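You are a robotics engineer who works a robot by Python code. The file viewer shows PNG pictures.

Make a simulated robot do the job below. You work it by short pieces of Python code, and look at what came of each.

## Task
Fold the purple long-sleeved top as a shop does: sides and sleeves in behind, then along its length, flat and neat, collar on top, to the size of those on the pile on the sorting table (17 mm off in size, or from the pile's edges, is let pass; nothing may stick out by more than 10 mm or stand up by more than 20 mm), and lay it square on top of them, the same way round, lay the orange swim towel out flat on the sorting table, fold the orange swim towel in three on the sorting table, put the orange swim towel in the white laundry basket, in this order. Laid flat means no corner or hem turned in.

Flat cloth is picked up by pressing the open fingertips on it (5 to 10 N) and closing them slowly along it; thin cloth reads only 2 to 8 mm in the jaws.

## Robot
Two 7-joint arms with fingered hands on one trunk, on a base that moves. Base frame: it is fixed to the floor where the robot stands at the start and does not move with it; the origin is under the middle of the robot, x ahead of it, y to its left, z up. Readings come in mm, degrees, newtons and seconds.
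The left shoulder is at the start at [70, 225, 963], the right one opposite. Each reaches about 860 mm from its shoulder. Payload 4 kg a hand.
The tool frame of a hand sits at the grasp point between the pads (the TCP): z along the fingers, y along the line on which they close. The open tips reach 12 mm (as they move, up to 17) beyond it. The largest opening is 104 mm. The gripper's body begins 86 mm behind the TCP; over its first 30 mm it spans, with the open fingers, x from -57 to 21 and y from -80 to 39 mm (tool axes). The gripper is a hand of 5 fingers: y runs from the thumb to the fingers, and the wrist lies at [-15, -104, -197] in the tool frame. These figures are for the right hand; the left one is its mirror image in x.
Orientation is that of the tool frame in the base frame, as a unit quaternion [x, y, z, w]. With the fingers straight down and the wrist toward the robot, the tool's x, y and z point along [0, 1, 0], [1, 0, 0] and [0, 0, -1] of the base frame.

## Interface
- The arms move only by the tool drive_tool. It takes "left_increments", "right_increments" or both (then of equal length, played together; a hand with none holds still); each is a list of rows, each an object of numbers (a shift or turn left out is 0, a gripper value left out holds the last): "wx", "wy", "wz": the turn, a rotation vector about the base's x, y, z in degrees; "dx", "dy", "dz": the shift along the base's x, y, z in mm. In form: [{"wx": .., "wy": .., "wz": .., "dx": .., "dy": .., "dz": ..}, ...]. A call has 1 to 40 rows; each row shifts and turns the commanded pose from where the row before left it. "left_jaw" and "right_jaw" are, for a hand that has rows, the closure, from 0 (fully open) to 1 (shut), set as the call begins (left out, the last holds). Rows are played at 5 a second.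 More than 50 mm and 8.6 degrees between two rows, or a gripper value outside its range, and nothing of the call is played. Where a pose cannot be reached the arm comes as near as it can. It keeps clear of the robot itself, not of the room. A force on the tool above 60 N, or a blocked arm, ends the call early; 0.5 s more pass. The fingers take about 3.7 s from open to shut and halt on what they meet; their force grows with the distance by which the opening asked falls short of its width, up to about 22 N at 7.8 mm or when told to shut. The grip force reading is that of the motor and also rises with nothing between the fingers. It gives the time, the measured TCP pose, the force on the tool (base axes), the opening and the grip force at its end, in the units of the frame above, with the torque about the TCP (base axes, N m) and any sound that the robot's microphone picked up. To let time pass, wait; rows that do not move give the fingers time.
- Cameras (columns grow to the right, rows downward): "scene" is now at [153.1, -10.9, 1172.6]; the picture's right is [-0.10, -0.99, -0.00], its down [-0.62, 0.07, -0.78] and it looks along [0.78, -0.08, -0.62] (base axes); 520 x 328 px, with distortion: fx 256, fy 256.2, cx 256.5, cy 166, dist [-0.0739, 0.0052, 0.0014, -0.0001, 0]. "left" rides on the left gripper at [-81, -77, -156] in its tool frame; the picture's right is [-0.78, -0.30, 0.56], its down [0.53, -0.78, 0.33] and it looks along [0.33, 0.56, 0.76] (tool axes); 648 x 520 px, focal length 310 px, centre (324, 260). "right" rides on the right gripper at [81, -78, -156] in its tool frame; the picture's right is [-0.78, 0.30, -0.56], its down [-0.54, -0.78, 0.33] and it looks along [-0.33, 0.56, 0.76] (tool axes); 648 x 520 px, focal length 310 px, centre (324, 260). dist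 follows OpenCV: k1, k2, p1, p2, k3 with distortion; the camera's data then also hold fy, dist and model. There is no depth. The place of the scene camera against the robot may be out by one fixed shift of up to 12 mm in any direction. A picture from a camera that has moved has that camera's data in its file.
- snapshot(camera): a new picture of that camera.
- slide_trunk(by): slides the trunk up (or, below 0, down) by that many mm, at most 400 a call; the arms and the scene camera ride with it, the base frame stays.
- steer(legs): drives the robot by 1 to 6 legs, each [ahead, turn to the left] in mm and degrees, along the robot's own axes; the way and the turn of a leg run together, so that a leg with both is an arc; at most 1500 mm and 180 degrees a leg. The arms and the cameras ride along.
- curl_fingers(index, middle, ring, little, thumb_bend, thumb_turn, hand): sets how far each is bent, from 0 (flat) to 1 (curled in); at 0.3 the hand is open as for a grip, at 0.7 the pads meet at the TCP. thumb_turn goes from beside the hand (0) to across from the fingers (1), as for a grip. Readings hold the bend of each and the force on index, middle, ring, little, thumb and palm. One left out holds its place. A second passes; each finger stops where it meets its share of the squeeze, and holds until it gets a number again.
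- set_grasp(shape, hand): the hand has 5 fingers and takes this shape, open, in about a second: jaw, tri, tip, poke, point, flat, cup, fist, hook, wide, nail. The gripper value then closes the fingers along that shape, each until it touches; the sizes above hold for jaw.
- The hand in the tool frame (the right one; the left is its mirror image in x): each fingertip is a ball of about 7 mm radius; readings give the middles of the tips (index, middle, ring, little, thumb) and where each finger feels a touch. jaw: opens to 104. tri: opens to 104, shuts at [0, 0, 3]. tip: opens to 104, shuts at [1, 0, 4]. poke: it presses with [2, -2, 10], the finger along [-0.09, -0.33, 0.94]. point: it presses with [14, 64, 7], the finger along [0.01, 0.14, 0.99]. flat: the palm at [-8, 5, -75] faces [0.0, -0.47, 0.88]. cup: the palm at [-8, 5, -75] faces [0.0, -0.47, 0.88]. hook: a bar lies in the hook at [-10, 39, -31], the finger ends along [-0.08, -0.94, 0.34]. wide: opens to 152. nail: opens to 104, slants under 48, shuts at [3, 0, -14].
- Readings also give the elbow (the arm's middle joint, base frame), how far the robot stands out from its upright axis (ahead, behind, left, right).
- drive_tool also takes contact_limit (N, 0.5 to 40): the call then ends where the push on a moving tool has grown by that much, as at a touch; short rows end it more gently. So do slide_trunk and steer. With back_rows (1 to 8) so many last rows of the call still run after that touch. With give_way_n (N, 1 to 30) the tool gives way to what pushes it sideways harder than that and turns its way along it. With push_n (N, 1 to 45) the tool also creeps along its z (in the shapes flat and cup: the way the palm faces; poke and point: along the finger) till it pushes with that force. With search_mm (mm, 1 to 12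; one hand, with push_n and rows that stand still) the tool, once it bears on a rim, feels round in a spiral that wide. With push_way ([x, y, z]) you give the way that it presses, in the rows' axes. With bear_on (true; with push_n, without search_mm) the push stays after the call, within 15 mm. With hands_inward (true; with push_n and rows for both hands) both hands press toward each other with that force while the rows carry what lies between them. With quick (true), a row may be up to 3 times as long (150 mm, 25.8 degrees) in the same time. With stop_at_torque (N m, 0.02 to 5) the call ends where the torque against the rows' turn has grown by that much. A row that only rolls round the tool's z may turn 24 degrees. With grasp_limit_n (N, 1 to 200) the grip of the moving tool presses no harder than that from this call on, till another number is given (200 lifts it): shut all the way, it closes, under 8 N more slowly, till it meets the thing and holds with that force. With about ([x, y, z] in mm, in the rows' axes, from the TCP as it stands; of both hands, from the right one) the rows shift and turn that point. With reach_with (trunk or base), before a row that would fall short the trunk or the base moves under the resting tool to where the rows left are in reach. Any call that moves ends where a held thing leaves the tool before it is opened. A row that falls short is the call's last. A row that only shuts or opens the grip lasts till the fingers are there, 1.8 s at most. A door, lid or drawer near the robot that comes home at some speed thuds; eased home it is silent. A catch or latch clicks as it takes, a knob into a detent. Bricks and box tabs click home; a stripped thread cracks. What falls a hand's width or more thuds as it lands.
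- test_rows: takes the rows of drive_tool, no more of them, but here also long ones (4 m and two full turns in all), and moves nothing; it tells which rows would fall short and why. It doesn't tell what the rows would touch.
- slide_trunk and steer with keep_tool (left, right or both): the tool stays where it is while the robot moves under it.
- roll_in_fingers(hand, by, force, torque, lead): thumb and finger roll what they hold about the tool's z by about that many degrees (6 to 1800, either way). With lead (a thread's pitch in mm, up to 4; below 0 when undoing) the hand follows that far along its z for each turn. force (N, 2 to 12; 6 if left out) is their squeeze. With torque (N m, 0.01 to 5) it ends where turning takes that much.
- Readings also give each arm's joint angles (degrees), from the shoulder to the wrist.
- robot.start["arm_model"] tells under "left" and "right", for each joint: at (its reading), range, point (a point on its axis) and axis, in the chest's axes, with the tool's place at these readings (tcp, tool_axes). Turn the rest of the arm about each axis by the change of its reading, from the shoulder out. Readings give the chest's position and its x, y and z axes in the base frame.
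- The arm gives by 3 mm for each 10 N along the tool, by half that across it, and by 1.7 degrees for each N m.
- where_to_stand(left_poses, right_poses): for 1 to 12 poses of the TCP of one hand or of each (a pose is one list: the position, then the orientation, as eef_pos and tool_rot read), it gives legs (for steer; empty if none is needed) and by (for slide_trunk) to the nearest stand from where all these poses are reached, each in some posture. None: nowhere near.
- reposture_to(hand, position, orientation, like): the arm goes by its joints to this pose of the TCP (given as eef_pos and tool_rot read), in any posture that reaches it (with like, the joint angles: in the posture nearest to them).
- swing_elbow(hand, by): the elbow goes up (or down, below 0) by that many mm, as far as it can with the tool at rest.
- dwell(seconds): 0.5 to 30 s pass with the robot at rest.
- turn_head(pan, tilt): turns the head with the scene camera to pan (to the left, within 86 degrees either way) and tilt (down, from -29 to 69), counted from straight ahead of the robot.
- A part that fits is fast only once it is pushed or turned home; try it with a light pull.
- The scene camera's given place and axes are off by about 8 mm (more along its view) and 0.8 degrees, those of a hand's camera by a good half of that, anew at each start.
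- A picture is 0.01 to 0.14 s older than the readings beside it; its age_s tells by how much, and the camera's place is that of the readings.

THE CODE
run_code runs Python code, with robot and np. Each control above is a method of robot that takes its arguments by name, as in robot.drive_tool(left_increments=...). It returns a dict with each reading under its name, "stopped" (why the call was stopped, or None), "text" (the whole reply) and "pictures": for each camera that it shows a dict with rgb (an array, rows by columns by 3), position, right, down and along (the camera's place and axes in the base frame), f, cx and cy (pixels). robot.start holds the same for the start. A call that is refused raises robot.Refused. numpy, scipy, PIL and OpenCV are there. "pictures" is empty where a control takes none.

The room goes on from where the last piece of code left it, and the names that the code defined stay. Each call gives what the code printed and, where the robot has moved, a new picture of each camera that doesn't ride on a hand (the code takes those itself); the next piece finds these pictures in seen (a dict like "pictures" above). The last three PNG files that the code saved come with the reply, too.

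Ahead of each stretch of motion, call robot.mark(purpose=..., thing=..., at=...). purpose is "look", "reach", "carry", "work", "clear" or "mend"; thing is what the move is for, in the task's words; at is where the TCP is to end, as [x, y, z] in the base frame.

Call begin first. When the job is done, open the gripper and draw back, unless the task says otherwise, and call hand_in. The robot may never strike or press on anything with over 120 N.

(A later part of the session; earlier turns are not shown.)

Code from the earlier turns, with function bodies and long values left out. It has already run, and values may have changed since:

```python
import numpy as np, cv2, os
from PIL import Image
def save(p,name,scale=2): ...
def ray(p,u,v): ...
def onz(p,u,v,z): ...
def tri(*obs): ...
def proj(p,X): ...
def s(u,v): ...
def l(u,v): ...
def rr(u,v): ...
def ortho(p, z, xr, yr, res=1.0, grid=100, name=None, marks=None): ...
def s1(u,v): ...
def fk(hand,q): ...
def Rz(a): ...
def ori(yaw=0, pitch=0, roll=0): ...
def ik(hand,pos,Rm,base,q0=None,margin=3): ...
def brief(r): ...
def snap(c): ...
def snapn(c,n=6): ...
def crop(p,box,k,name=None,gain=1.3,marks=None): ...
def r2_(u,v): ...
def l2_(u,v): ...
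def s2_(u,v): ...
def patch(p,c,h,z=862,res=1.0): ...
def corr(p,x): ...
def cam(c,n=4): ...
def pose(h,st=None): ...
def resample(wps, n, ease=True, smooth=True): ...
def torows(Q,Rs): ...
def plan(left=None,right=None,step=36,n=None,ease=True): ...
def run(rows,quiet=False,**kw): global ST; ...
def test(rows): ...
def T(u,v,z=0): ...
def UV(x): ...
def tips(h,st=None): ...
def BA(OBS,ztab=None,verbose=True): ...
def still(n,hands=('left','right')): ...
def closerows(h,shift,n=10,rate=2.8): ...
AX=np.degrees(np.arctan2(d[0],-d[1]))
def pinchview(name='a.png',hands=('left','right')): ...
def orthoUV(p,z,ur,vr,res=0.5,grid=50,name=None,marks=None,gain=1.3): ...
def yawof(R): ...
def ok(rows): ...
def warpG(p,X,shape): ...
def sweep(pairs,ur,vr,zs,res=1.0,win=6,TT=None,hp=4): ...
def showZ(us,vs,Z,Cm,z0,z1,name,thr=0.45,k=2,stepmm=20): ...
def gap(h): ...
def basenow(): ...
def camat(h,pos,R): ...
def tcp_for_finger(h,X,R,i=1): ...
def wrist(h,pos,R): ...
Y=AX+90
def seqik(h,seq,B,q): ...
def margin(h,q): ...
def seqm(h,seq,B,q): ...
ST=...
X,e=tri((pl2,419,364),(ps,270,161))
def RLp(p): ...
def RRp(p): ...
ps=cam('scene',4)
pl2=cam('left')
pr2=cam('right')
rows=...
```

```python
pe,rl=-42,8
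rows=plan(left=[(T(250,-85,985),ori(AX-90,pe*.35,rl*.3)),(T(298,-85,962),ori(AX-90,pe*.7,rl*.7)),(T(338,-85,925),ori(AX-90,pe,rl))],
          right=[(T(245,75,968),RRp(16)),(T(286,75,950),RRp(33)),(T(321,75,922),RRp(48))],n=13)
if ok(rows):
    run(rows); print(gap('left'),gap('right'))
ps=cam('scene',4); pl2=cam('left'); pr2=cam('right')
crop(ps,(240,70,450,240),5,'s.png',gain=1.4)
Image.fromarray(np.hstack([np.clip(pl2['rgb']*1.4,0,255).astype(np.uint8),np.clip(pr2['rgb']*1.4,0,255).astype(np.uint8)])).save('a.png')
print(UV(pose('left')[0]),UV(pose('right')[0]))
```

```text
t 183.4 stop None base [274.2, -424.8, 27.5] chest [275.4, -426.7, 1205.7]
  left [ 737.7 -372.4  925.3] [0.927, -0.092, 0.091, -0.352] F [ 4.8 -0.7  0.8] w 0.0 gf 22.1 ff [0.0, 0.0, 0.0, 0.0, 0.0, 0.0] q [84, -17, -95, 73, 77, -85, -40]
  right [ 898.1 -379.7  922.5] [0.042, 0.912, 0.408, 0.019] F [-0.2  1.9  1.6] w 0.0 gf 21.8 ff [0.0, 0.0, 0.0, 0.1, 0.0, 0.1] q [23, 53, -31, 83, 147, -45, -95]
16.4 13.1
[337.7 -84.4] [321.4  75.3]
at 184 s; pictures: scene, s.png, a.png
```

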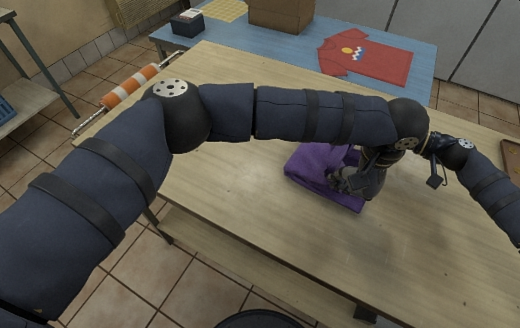

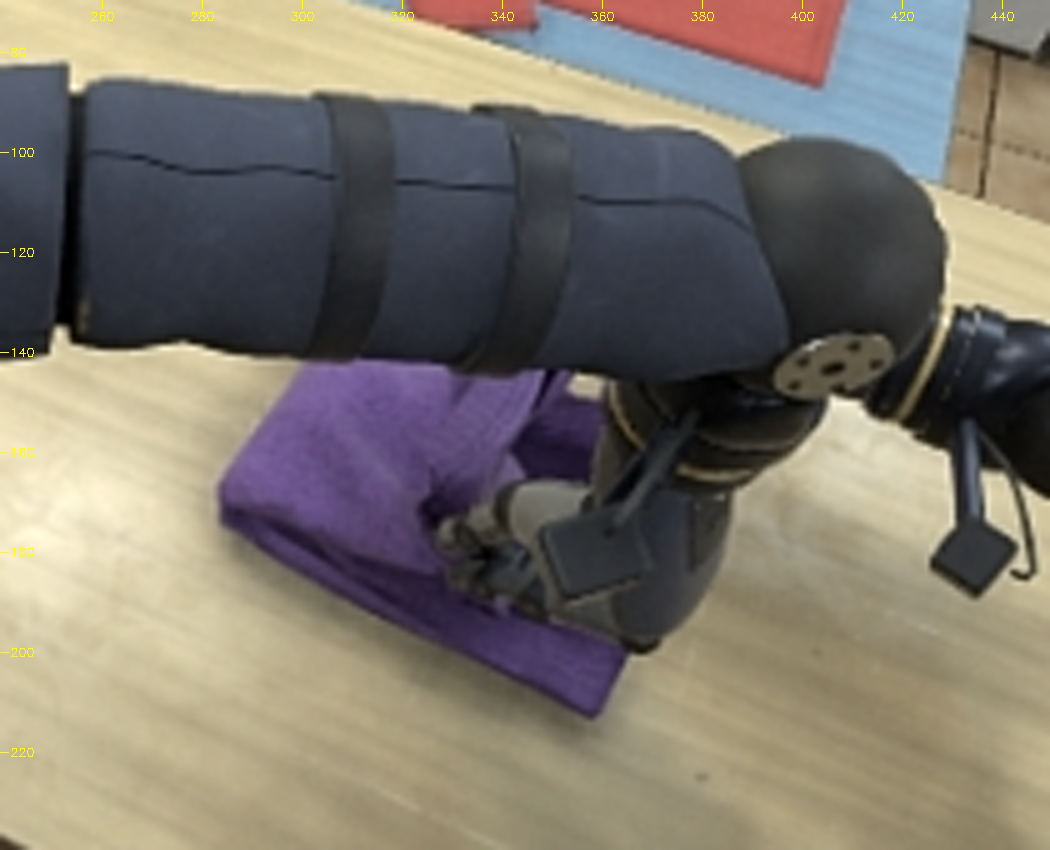

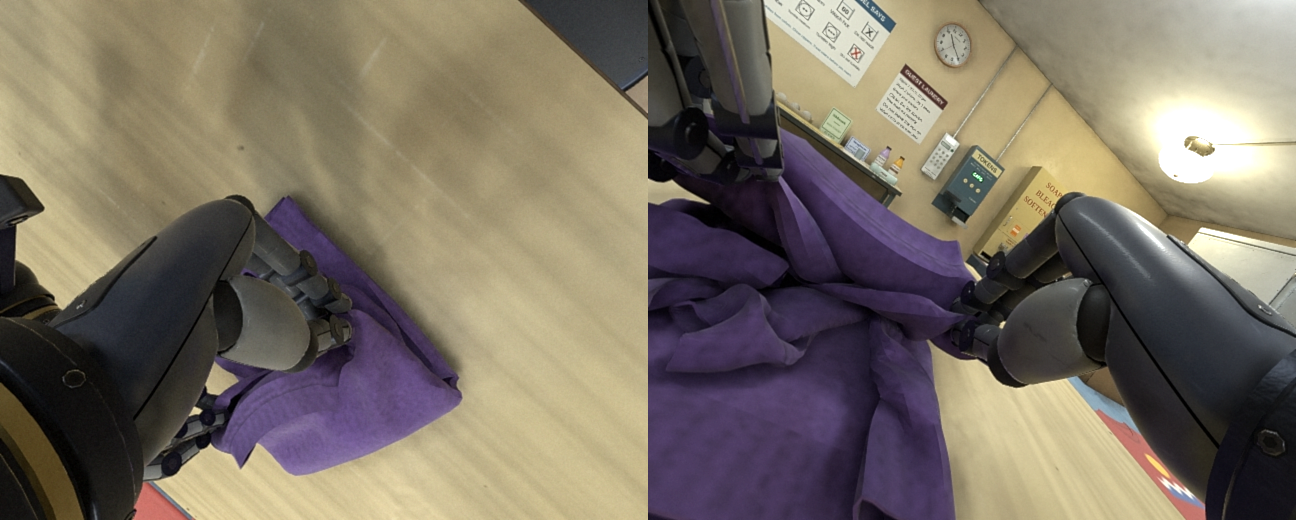

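```python
print(ST['right_elbow'],ST['left_elbow'],wrist('right',*pose('right')).round())
a=orthoUV(pl2,885,(180,460),(-130,120),res=0.4,grid=25,gain=1.6)
b=crop(pl2,(190,180,480,490),2,gain=1.7)
Image.fromarray(a).save('a.png'); Image.fromarray(b).save('b.png')
X,e=tri((pl2,461,396),(ps,283.5,168)); print('near fold',UV(X).round(),X[2].round(),e)
X,e=tri((pl2,287,195),(ps,358.5,212.5)); print('near hem',UV(X).round(),X[2].round(),e)
X,e=tri((pl2,241,468),(pr2,958-648,241)); print('far tip',UV(X).round(),X[2].round(),e)
```

```text
[645.0, -779.0, 1023.0] [560.0, -157.0, 1170.0] [ 893. -596.  976.]
near fold [212. -94.] 880.0 [1.2, 1.2]
near hem [415. -94.] 876.0 [0.7, 0.7]
far tip [284.  50.] 950.0 [0.5, 0.5]
at 184 s; pictures: a.png, b.png
```

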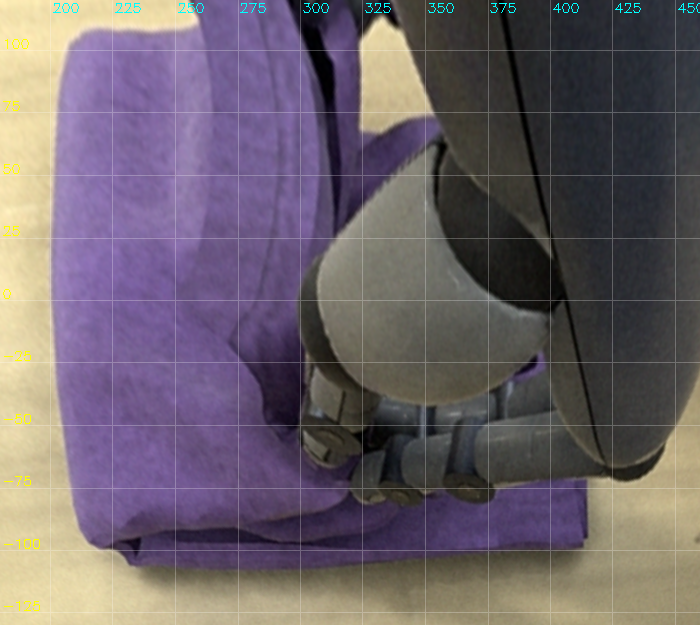

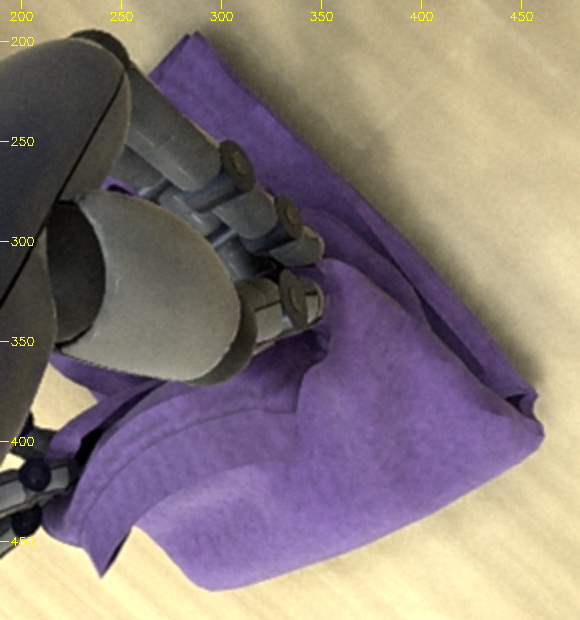

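```python
print('cam L',UV(pl2['position']).round(),pl2['position'][2].round())
for z in (864,870,876):
    print(z,'hem L',UV(onz(pl2,287,195,z)).round(),'hem S',UV(onz(ps,358.5,213,z)).round())
for z in (880,890,900):
    print(z,[UV(onz(pl2,a,b,z)).round().tolist() for a,b in ((461,396),(420,424),(380,447),(340,463),(298,474),(287,469))], 'S',[UV(onz(ps,a,b,z)).round().tolist() for a,b in ((283.5,166),(290,155),(299,143))])
crop(pr2,(0,100,400,520),3,'b.png',gain=2.0)
```

```text
cam L [ 376. -187.] 1089.0
864 hem L [417. -89.] hem S [415. -89.]
870 hem L [416. -92.] hem S [415. -93.]
876 hem L [415. -94.] hem S [414. -96.]
880 [[213.0, -95.0], [204.0, -51.0], [198.0, -2.0], [198.0, 48.0], [204.0, 105.0], [214.0, 112.0]] S [[208.0, -88.0], [203.0, -48.0], [201.0, 1.0]]
890 [[221.0, -100.0], [212.0, -57.0], [206.0, -11.0], [206.0, 37.0], [212.0, 91.0], [222.0, 98.0]] S [[211.0, -94.0], [206.0, -56.0], [204.0, -7.0]]
900 [[229.0, -104.0], [221.0, -64.0], [215.0, -20.0], [215.0, 26.0], [220.0, 77.0], [229.0, 83.0]] S [[215.0, -101.0], [210.0, -63.0], [208.0, -16.0]]
at 184 s; pictures: b.png
```

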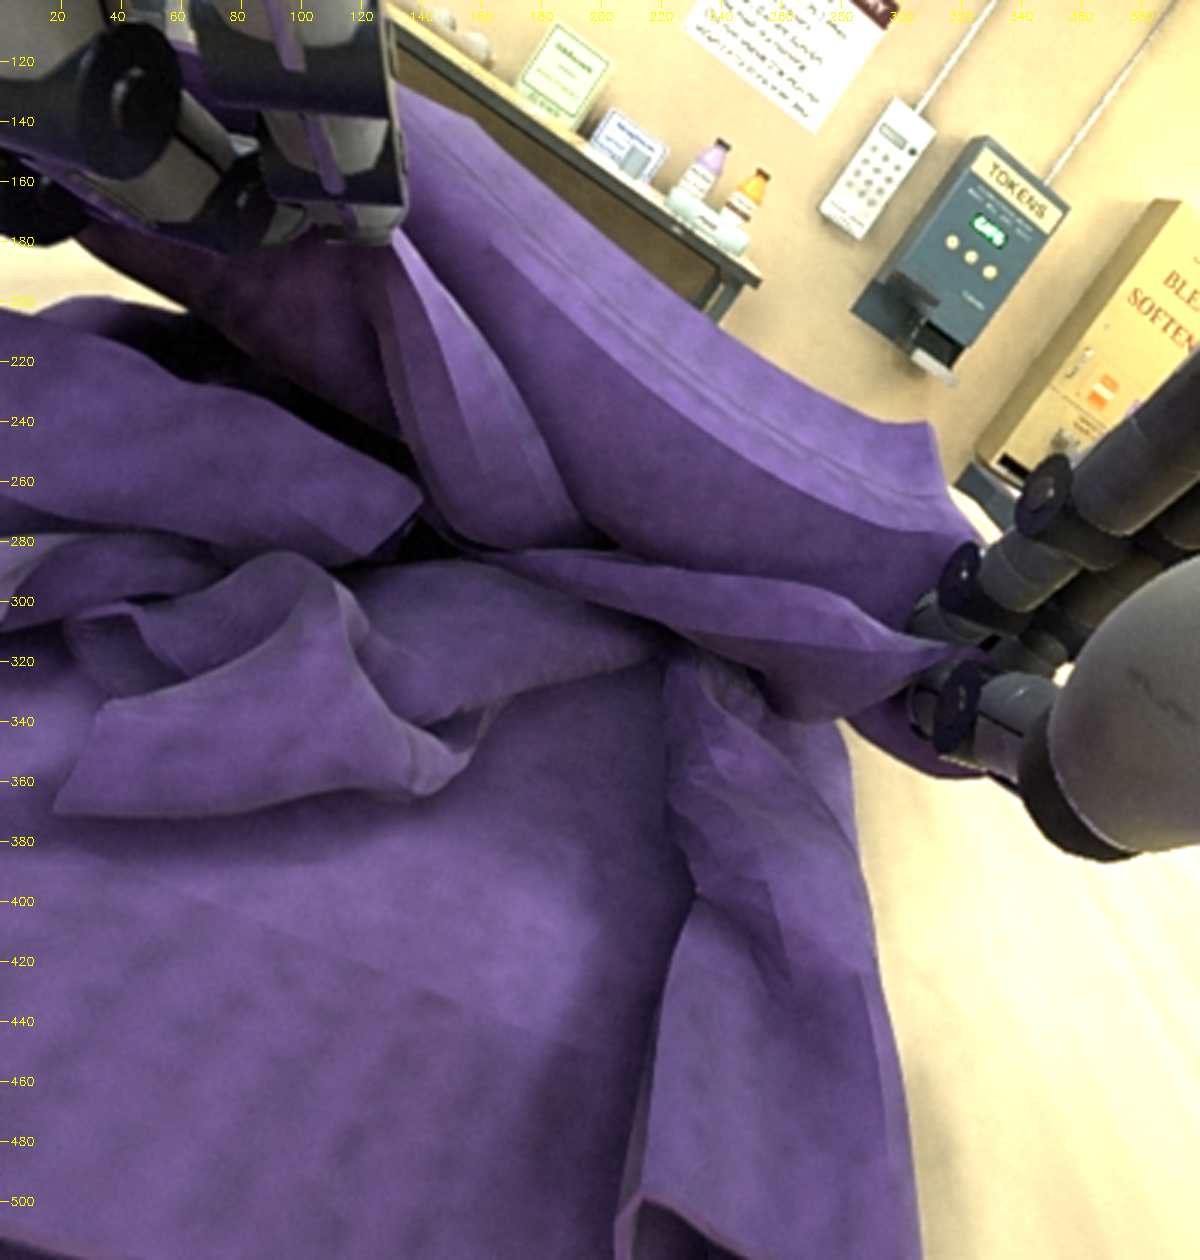

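```python
RLe=ori(AX-90,pe,rl); RRe=RRp(48)
rows=plan(left=[(T(348,-86,906),RLe)],right=[(T(333,75,905),RRe)],n=4)
if ok(rows):
    run(rows,quiet=True)
    robot.mark(purpose='clear',thing='purple long-sleeved top',at=T(420,-110,960).tolist())
    run(still(6),left_jaw=0.68,right_jaw=0.68)
ps=cam('scene',3); pl2=cam('left'); pr2=cam('right')
Image.fromarray(np.hstack([np.clip(pl2['rgb']*1.4,0,255).astype(np.uint8),np.clip(pr2['rgb']*1.4,0,255).astype(np.uint8)])).save('a.png')
crop(pl2,(170,180,480,490),3,'b.png',gain=1.7)
```

```text
t 187.7 stop None base [274.2, -424.8, 27.5] chest [275.3, -426.5, 1204.5]
  left [ 734.3 -382.4  905.4] [0.927, -0.096, 0.092, -0.351] F [ 3.8 -0.3  2.6] w 33.6 gf 0.0 ff [0.1, 0.0, 0.0, 0.0, 0.1, 0.0] q [78, -19, -93, 72, 71, -87, -40]
  right [ 896.  -391.   904.8] [0.041, 0.913, 0.406, 0.018] F [0.3 3.3 2.4] w 34.8 gf 0.0 ff [0.0, 0.0, 0.0, 0.0, 0.0, 0.0] q [18, 50, -24, 81, 141, -49, -93]
at 188 s; pictures: scene, a.png, b.png
```

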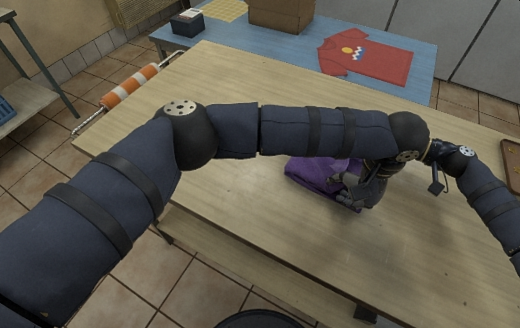

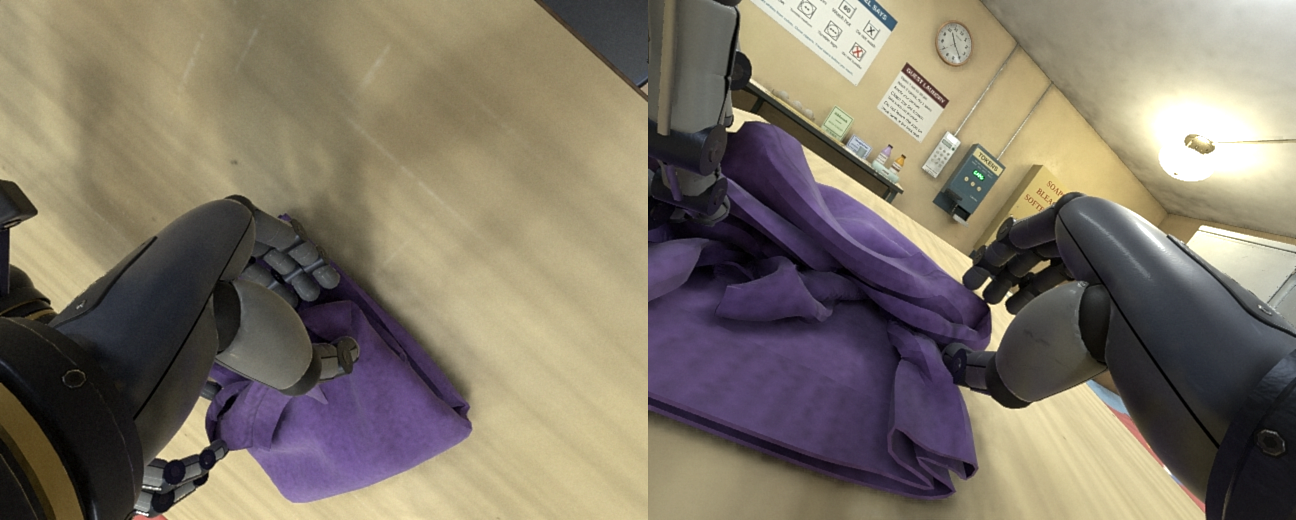

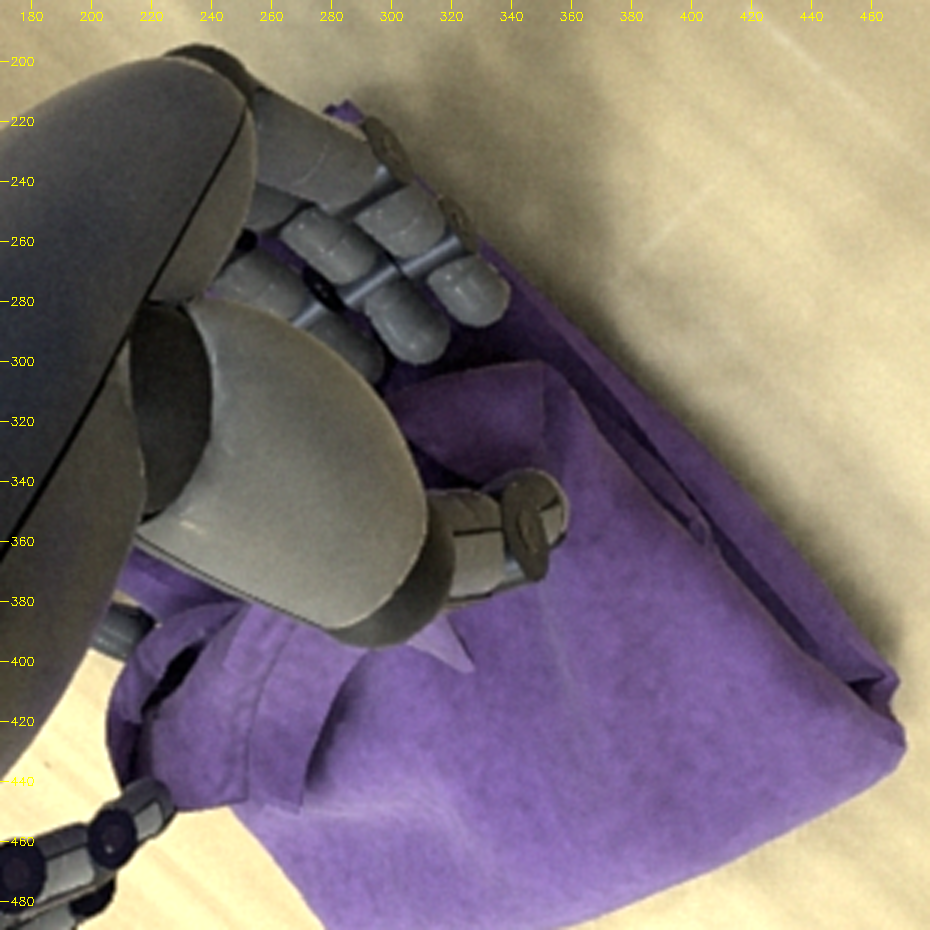

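```python
crop(pr2,(0,100,400,520),3,'a.png',gain=2.2)
crop(ps,(270,130,400,230),8,'s.png',gain=1.5)
for z in (900,910,920):
    print(z,[UV(onz(pl2,a,b,z)).round().tolist() for a,b in ((327,403),(269,448),(277,415),(351,301),(206,425),(471,425))])
print(UV(tips('left')).round(),tips('left')[:,2].round(),UV(tips('right')).round(),tips('right')[:,2].round())
```

```text
900 [[292.0, -29.0], [282.0, 53.0], [304.0, 18.0], [344.0, -100.0], [329.0, 94.0], [233.0, -105.0]]
910 [[298.0, -38.0], [288.0, 39.0], [308.0, 6.0], [346.0, -105.0], [332.0, 77.0], [242.0, -110.0]]
920 [[303.0, -48.0], [294.0, 24.0], [313.0, -6.0], [349.0, -110.0], [335.0, 60.0], [251.0, -115.0]]
[[362. -92.]
 [364. -76.]
 [369. -60.]
 [380. -46.]
 [328. -86.]] [886. 888. 892. 901. 919.] [[315.  68.]
 [313.  85.]
 [315. 102.]
 [322. 118.]
 [347.  75.]] [920. 920. 922. 932. 884.]
at 188 s; pictures: a.png, s.png
```

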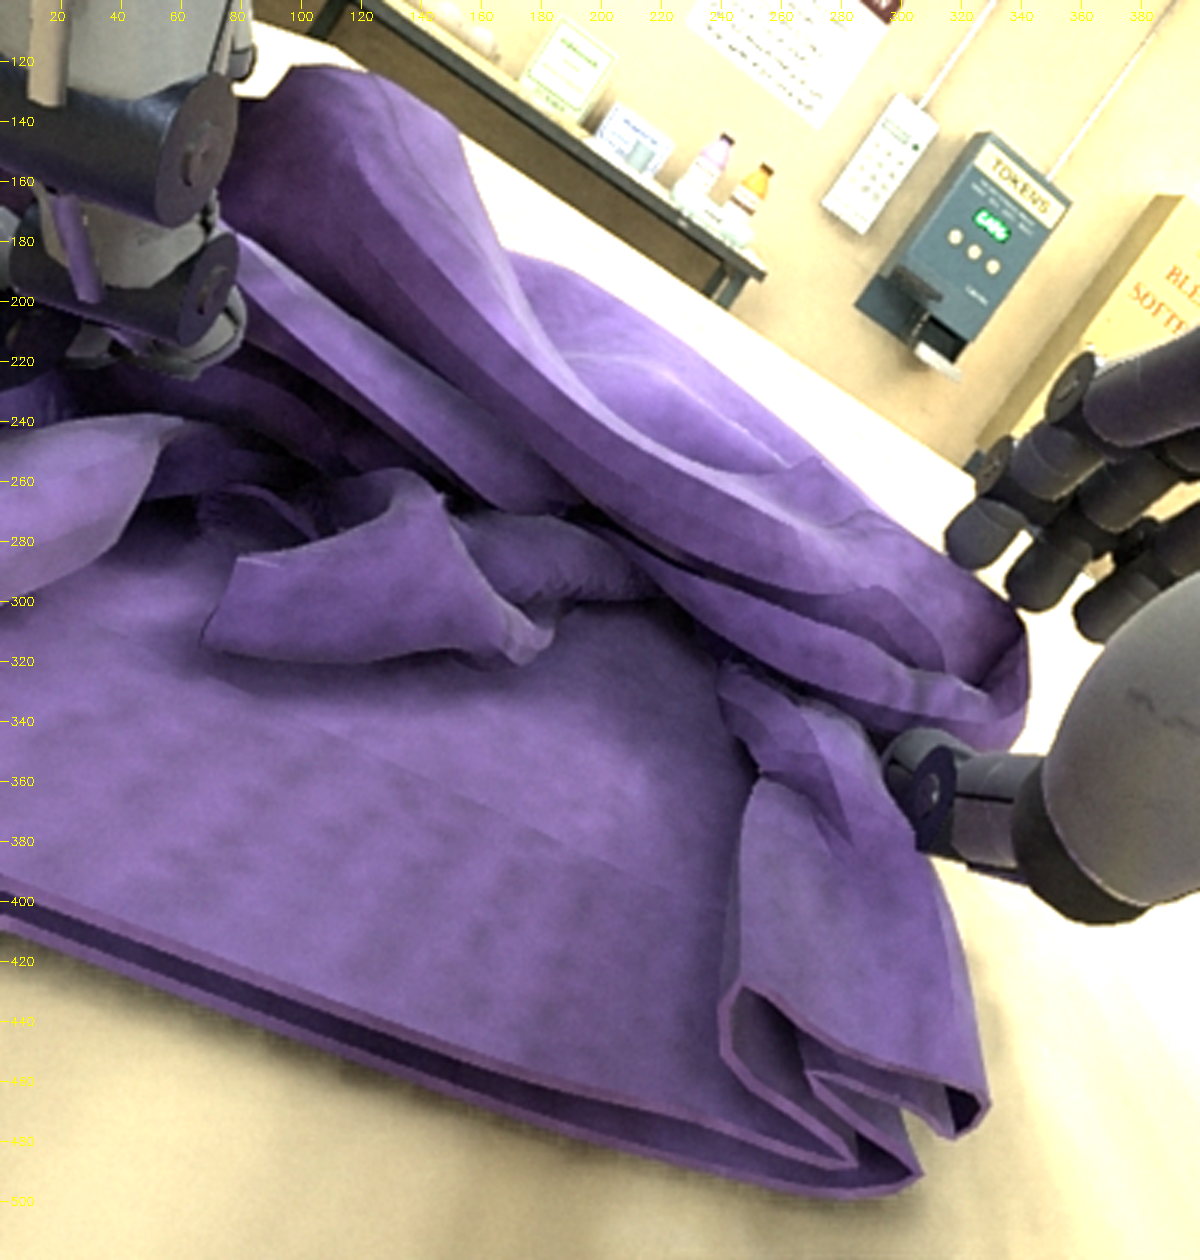

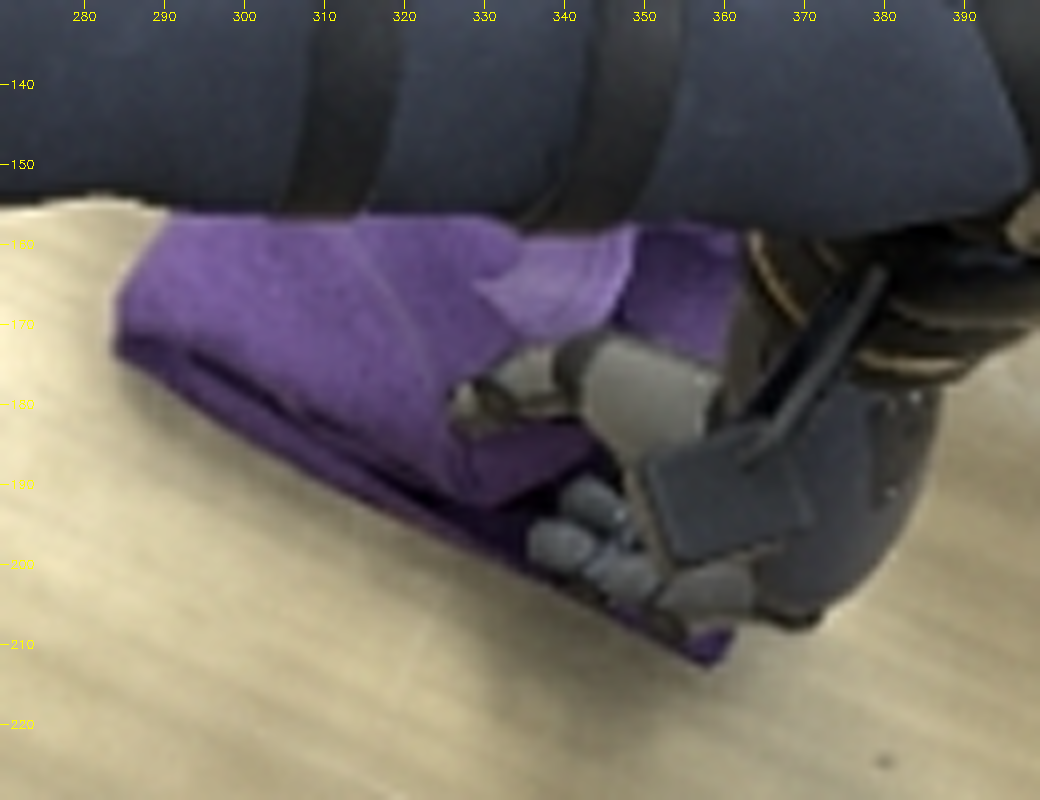

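```python
robot.mark(purpose='mend',thing='purple long-sleeved top',at=T(290,-58,950).tolist())
pA=pl2
rows=plan(left=[(T(356,-86,930),ori(AX-90,-34,7)),(T(345,-80,965),ori(AX-90,-12,3))],right=[(T(345,76,925),RRp(40)),(T(335,70,965),RRp(20))],n=6)
if ok(rows):
    run(rows,quiet=True); pB=cam('left'); qB=cam('right')
    rows=plan(left=[(T(305,-62,955),ori(AX-90,12,0))],right=[(T(272,42,955),ori(Y,0))],n=5)
    if ok(rows):
        run(rows,right_jaw=0.85); pC=cam('left'); qC=cam('right'); ps=cam('scene',4)
        Image.fromarray(np.vstack([np.hstack([np.clip(x['rgb']*1.4,0,255).astype(np.uint8) for x in y]) for y in ((pB,qB),(pC,qC))])).save('a.png')
```

```text
t 190.8 stop None base [274.2, -424.8, 27.5] chest [275.2, -426.2, 1205.6]
  left [ 764.6 -342.9  954.2] [0.991, -0.074, -0.005, 0.107] F [ 1.8  1.  -0.2] w 33.8 gf 0.1 ff [0.0, 0.1, 0.0, 0.0, 0.0, 0.1] q [73, 1, -76, 61, 116, -76, -73]
  right [ 872.5 -325.2  955.3] [0.074, 0.997, -0.002, 0.0] F [0.5 1.2 0.8] w 16.8 gf 10.2 ff [0.0, 0.0, 0.0, 0.0, 0.0, 0.0] q [63, 48, -60, 94, 82, -64, -16]
at 191 s; pictures: scene, a.png
```

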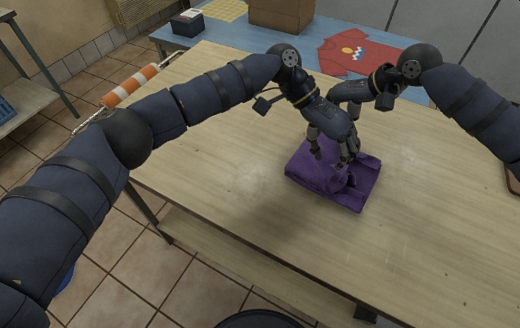

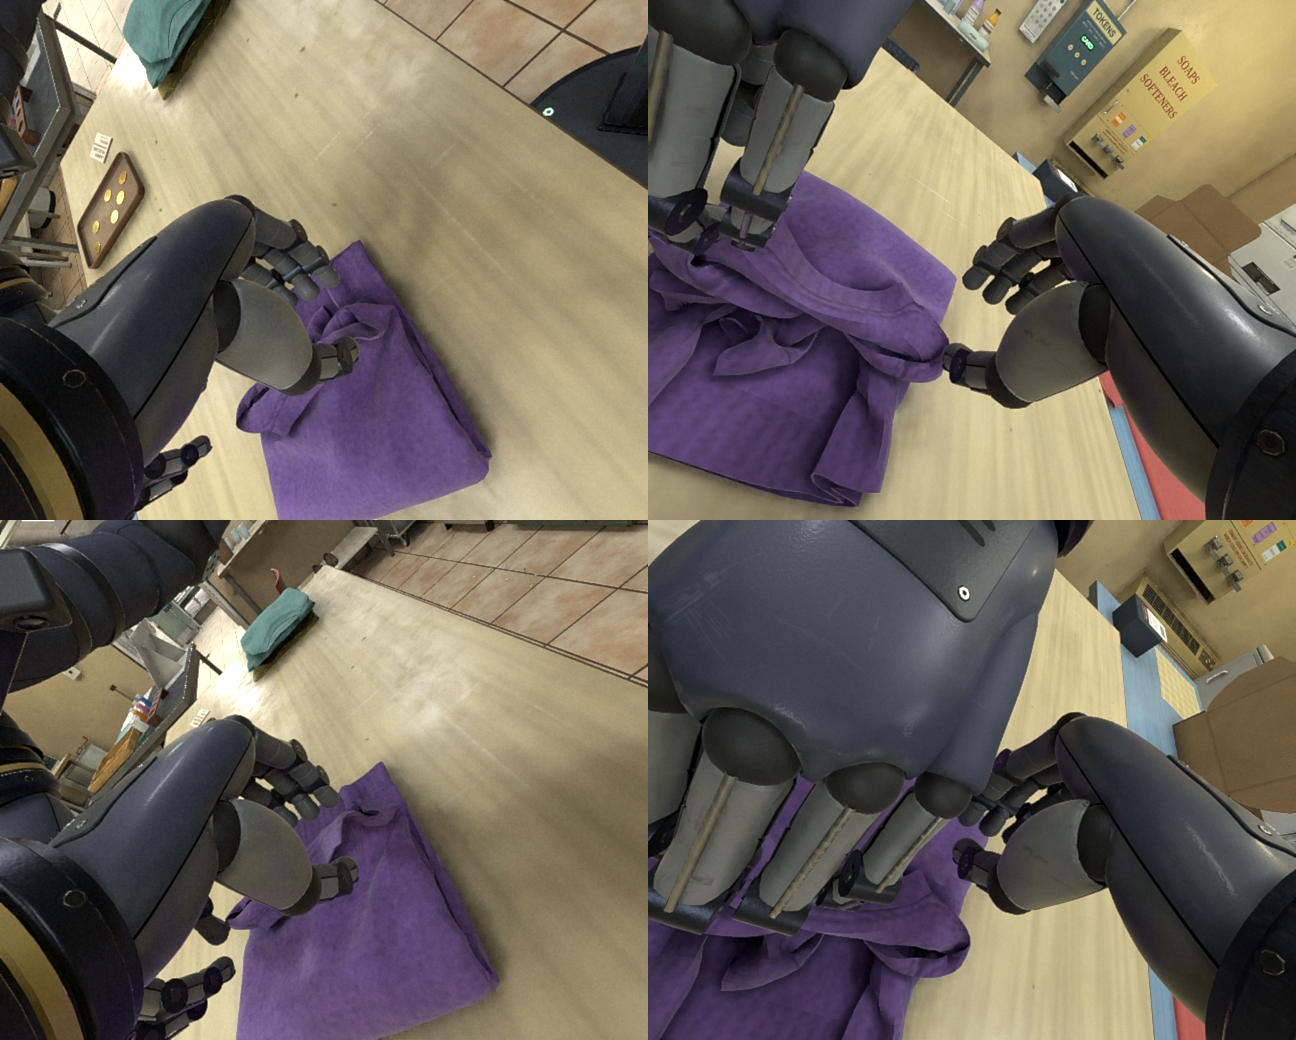

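```python
us,vs,Z,Cm=sweep([(pB,pC)],(190,430),(-110,110),np.arange(862,935,1.5),win=5)
showZ(us,vs,Z,Cm,861.5,921.5,'a.png',thr=0.4,k=4,stepmm=12)
a=orthoUV(pC,903,(190,430),(-110,110),res=0.33,grid=25,gain=1.6)
b=orthoUV(qB,903,(190,430),(-110,110),res=0.33,grid=25,gain=1.8)
Image.fromarray(np.hstack([a,b])).save('b.png')
print(UV(tips('left')).round(),tips('left')[:,2].round(),UV(tips('right')).round(),tips('right')[:,2].round())
```

```text
[[329. -68.]
 [328. -52.]
 [328. -35.]
 [328. -20.]
 [280. -63.]] [955. 955. 959. 972. 945.] [[258.  36.]
 [256.  52.]
 [257.  70.]
 [253.  85.]
 [281.  42.]] [951. 952. 955. 967. 955.]
at 191 s; pictures: a.png, b.png
```

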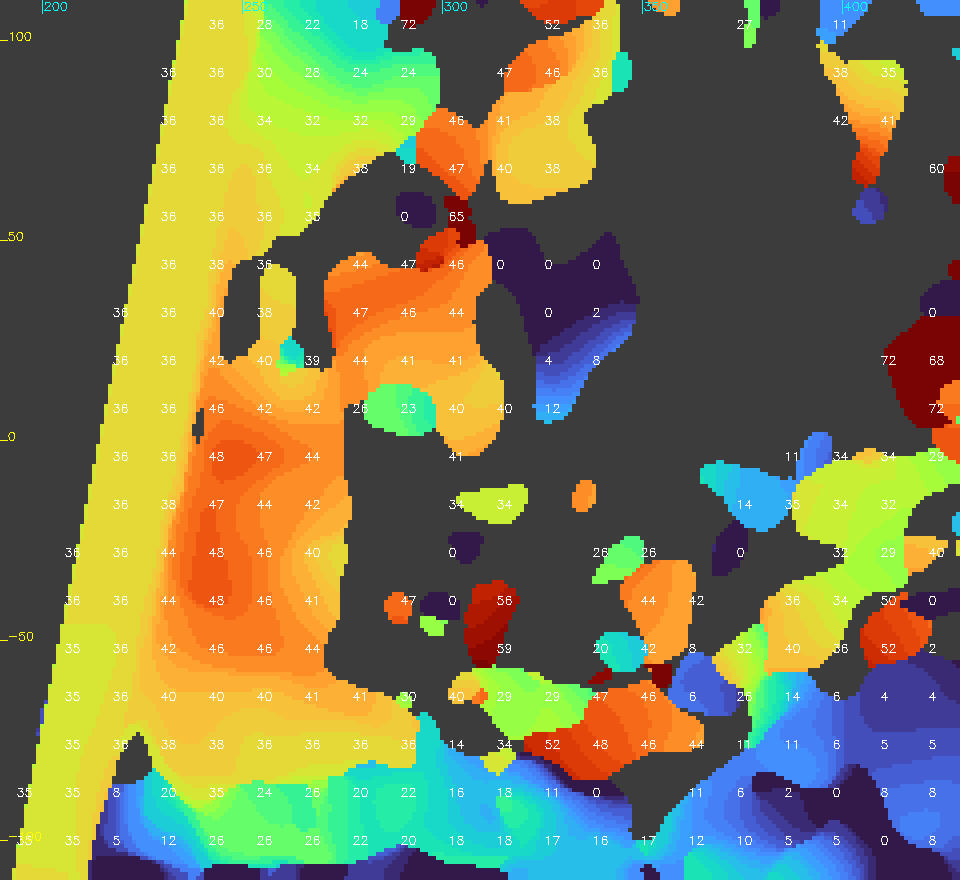

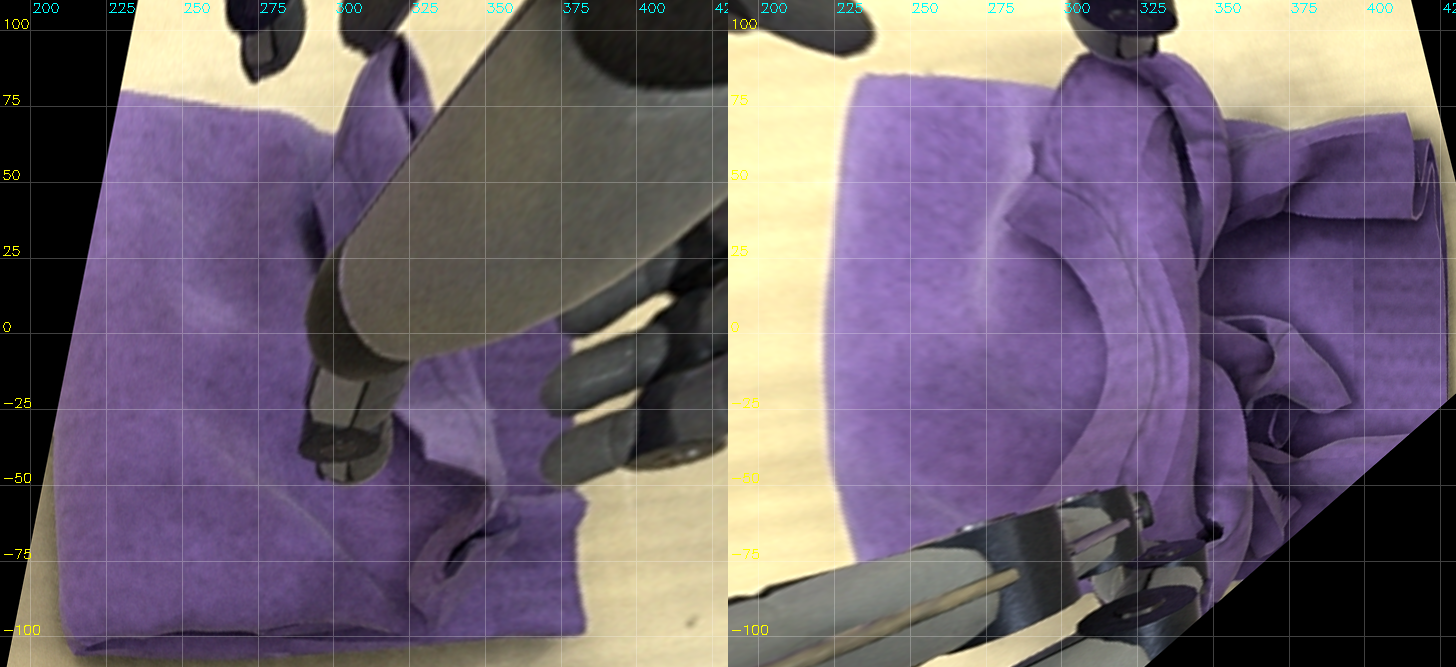

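```python
ftL=np.array(ST['left_fingertips']); ftR=ftL*[-1,1,1]
RLk=ori(AX-90,18,0); RRk=ori(Y,-18,0)
def Lk(u,h): return (T(u,-60,861.5+h+7)-RLk@ftL[4],RLk)
def Rk(u,h): return (T(u,50,861.5+h+7)-RRk@ftR[1],RRk)
r1=plan(left=[Lk(274,60),Lk(279,42)],right=[Rk(252,56),Rk(258,37)],n=5)
print(ok(r1))
robot.mark(purpose='work',thing='purple long-sleeved top',at=Rk(400,33)[0].tolist())
if ok(r1):
    run(r1,right_jaw=0.66,quiet=True)
    r2=plan(left=[Lk(300,39),Lk(345,38),Lk(405,33)],right=[Rk(280,35),Rk(335,35),Rk(398,31)],n=16,ease=False)
    if ok(r2):
        run(r2)
pC=cam('left'); qC=cam('right'); ps=cam('scene',4)
Image.fromarray(np.hstack([np.clip(x['rgb']*1.4,0,255).astype(np.uint8) for x in (pC,qC)])).save('a.png')
crop(ps,(270,110,420,230),7,'s.png',gain=1.5)
```

```text
True
t 196.1 stop None base [274.2, -424.8, 27.5] chest [275.3, -426.7, 1205.7]
  left [ 749.1 -466.3  913.1] [0.985, -0.074, -0.011, 0.157] F [ 0.6  0.2 -0.6] w 33.8 gf 0.2 ff [0.0, 0.0, 0.1, 0.0, 0.1, 0.0] q [70, -11, -85, 57, 120, -63, -74]
  right [ 848.7 -471.3  910.5] [0.072, 0.985, -0.154, -0.012] F [-0.7  3.1  2.1] w 35.6 gf 0.1 ff [0.0, 0.0, 0.0, 0.1, 0.0, 0.1] q [60, 64, -65, 103, 83, -72, -19]
at 196 s; pictures: scene, a.png, s.png
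```

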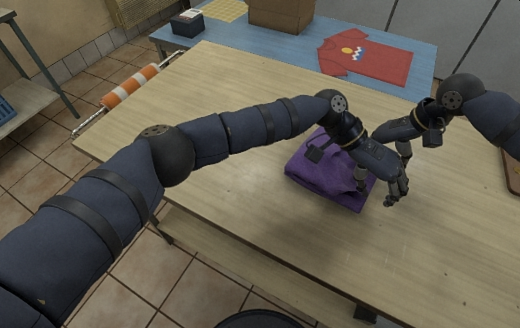

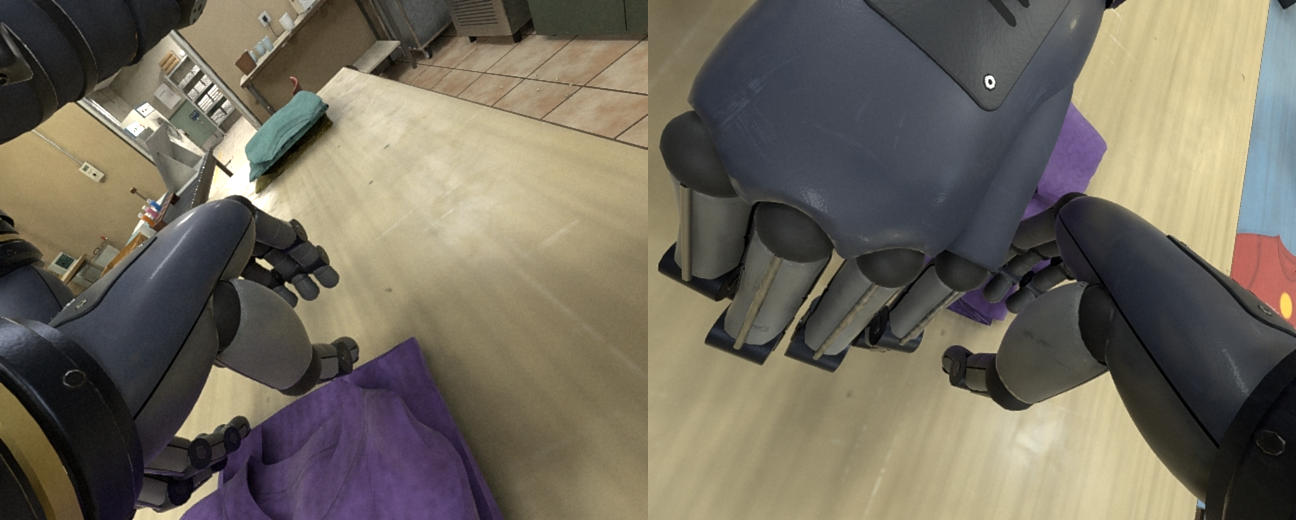

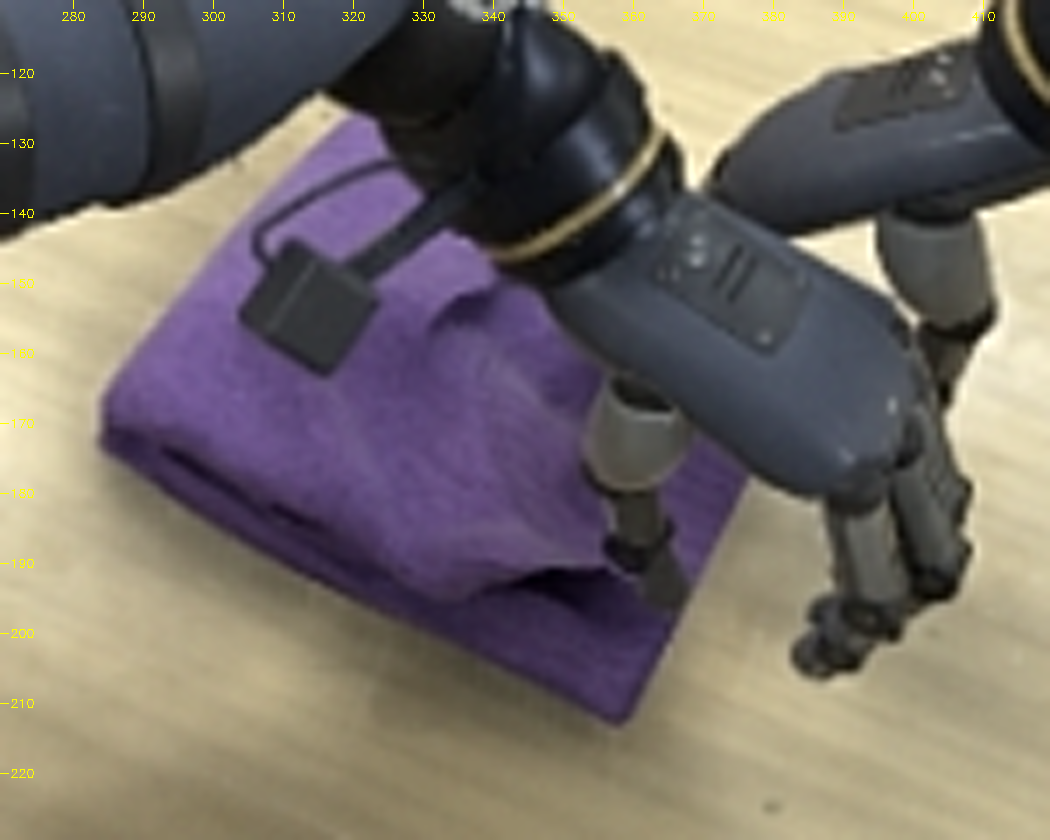

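```python
pA=pC
robot.mark(purpose='reach',thing='purple long-sleeved top',at=T(230,-55,890).tolist())
rows=plan(left=[(T(415,-80,960),ori(AX-85,10,0)),(T(330,-120,1000),ori(AX-55,0,0))],right=[(T(425,50,940),ori(Y,-15,0)),(T(400,52,985),ori(Y,-8,0))],n=8)
if ok(rows):
    run(rows)
pC=cam('left'); qC=cam('right'); ps=cam('scene',4)
Image.fromarray(np.hstack([np.clip(x['rgb']*1.4,0,255).astype(np.uint8) for x in (pC,qC)])).save('a.png')
Image.fromarray(np.hstack([orthoUV(x,895,(180,440),(-120,120),res=0.4,grid=25,gain=1.7) for x in (qC,ps)])).save('b.png')
```

```text
t 198.1 stop None base [274.2, -424.8, 27.5] chest [275.1, -426.2, 1205.8]
  left [ 704.1 -359.1 1000.2] [0.974, 0.228, -0.001, 0.002] F [ 1.5 -1.  -0.8] w 33.8 gf 0.1 ff [0.0, 0.0, 0.0, 0.0, 0.0, 0.1] q [100, 11, -102, 100, 102, -41, -6]
  right [ 864.  -454.2  985.5] [0.074, 0.995, -0.071, -0.004] F [-0.3  0.6  1. ] w 35.6 gf 0.1 ff [0.0, 0.1, 0.0, 0.1, 0.0, 0.0] q [65, 66, -60, 103, 92, -72, -21]
at 198 s; pictures: scene, a.png, b.png
```

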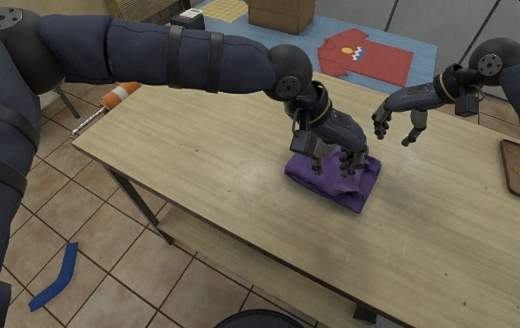

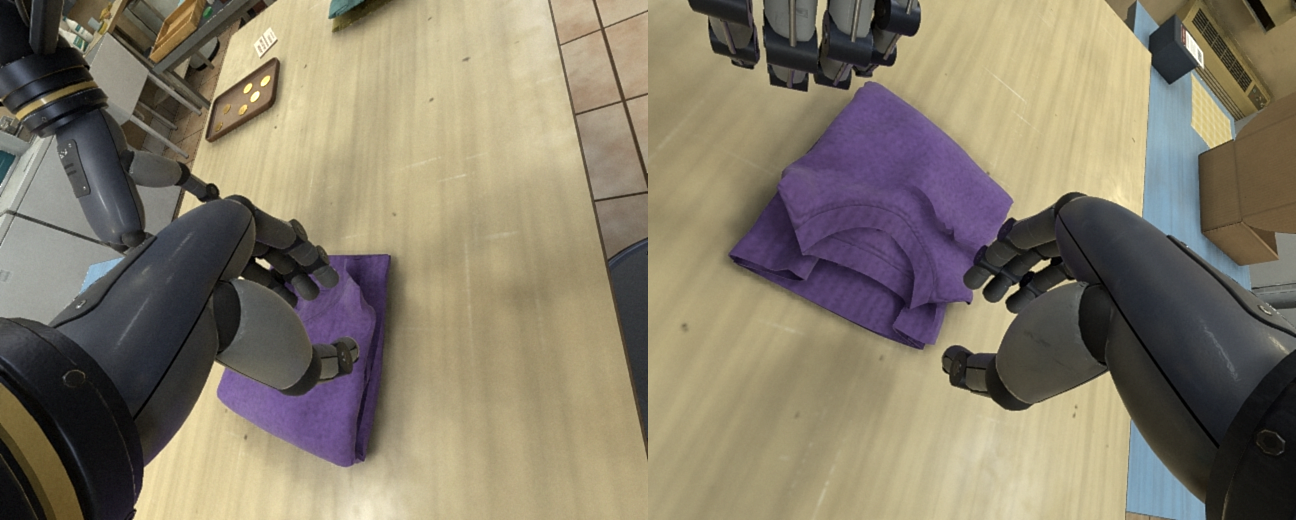

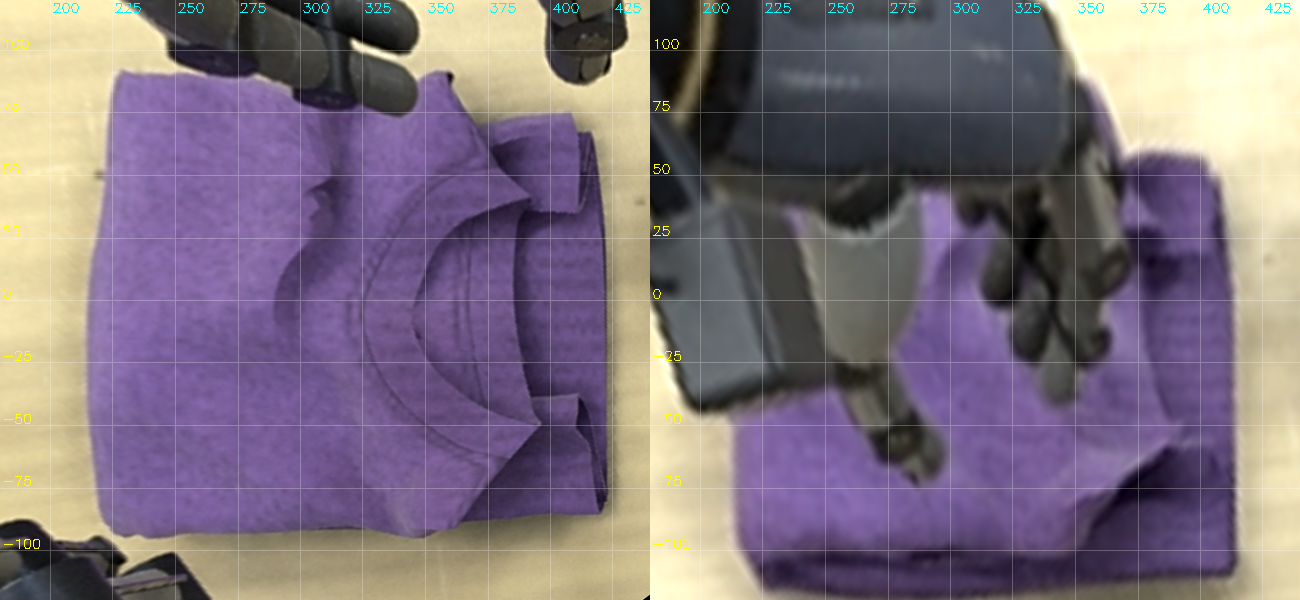

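```python
cands=[(k,v) for k,v in list(globals().items()) if isinstance(v,dict) and 'rgb' in v and 'position' in v]
out=[]
for k,v in cands:
    uv,zz=proj(v,[[727,-975,900]]); H,W=np.asarray(v['rgb']).shape[:2]
    d=np.array([727,-975,900])-np.array(v['position'])
    if zz[0]>0 and 0<uv[0,0]<W and 0<uv[0,1]<H and zz[0]/np.linalg.norm(d)>0.5: out.append((k,round(np.linalg.norm(d)),round(np.degrees(np.arcsin(-d[2]/np.linalg.norm(d)))),uv[0].round().tolist()))
print(out)
ims=[]
for k,_,_,uv in sorted(out,key=lambda o:o[1])[:4]:
    v=globals()[k]; H,W=np.asarray(v['rgb']).shape[:2]; u0=int(np.clip(uv[0]-80,0,W-160)); v0=int(np.clip(uv[1]-70,0,H-140))
    ims.append(crop(v,(u0,v0,u0+160,v0+140),4,gain=1.6))
while len(ims)<4: ims.append(ims[0]*0)
Image.fromarray(np.vstack([np.hstack(ims[:2]),np.hstack(ims[2:])])).save('a.png')
```

```text
[('R_', 909, 27, [505.0, 357.0]), ('S1', 1118, 14, [309.0, 72.0]), ('s2', 947, 33, [174.0, 167.0]), ('l2', 816, 50, [639.0, 101.0]), ('pA', 662, 12, [280.0, 129.0]), ('pB', 697, 20, [164.0, 7.0])]
at 198 s; pictures: a.png
```

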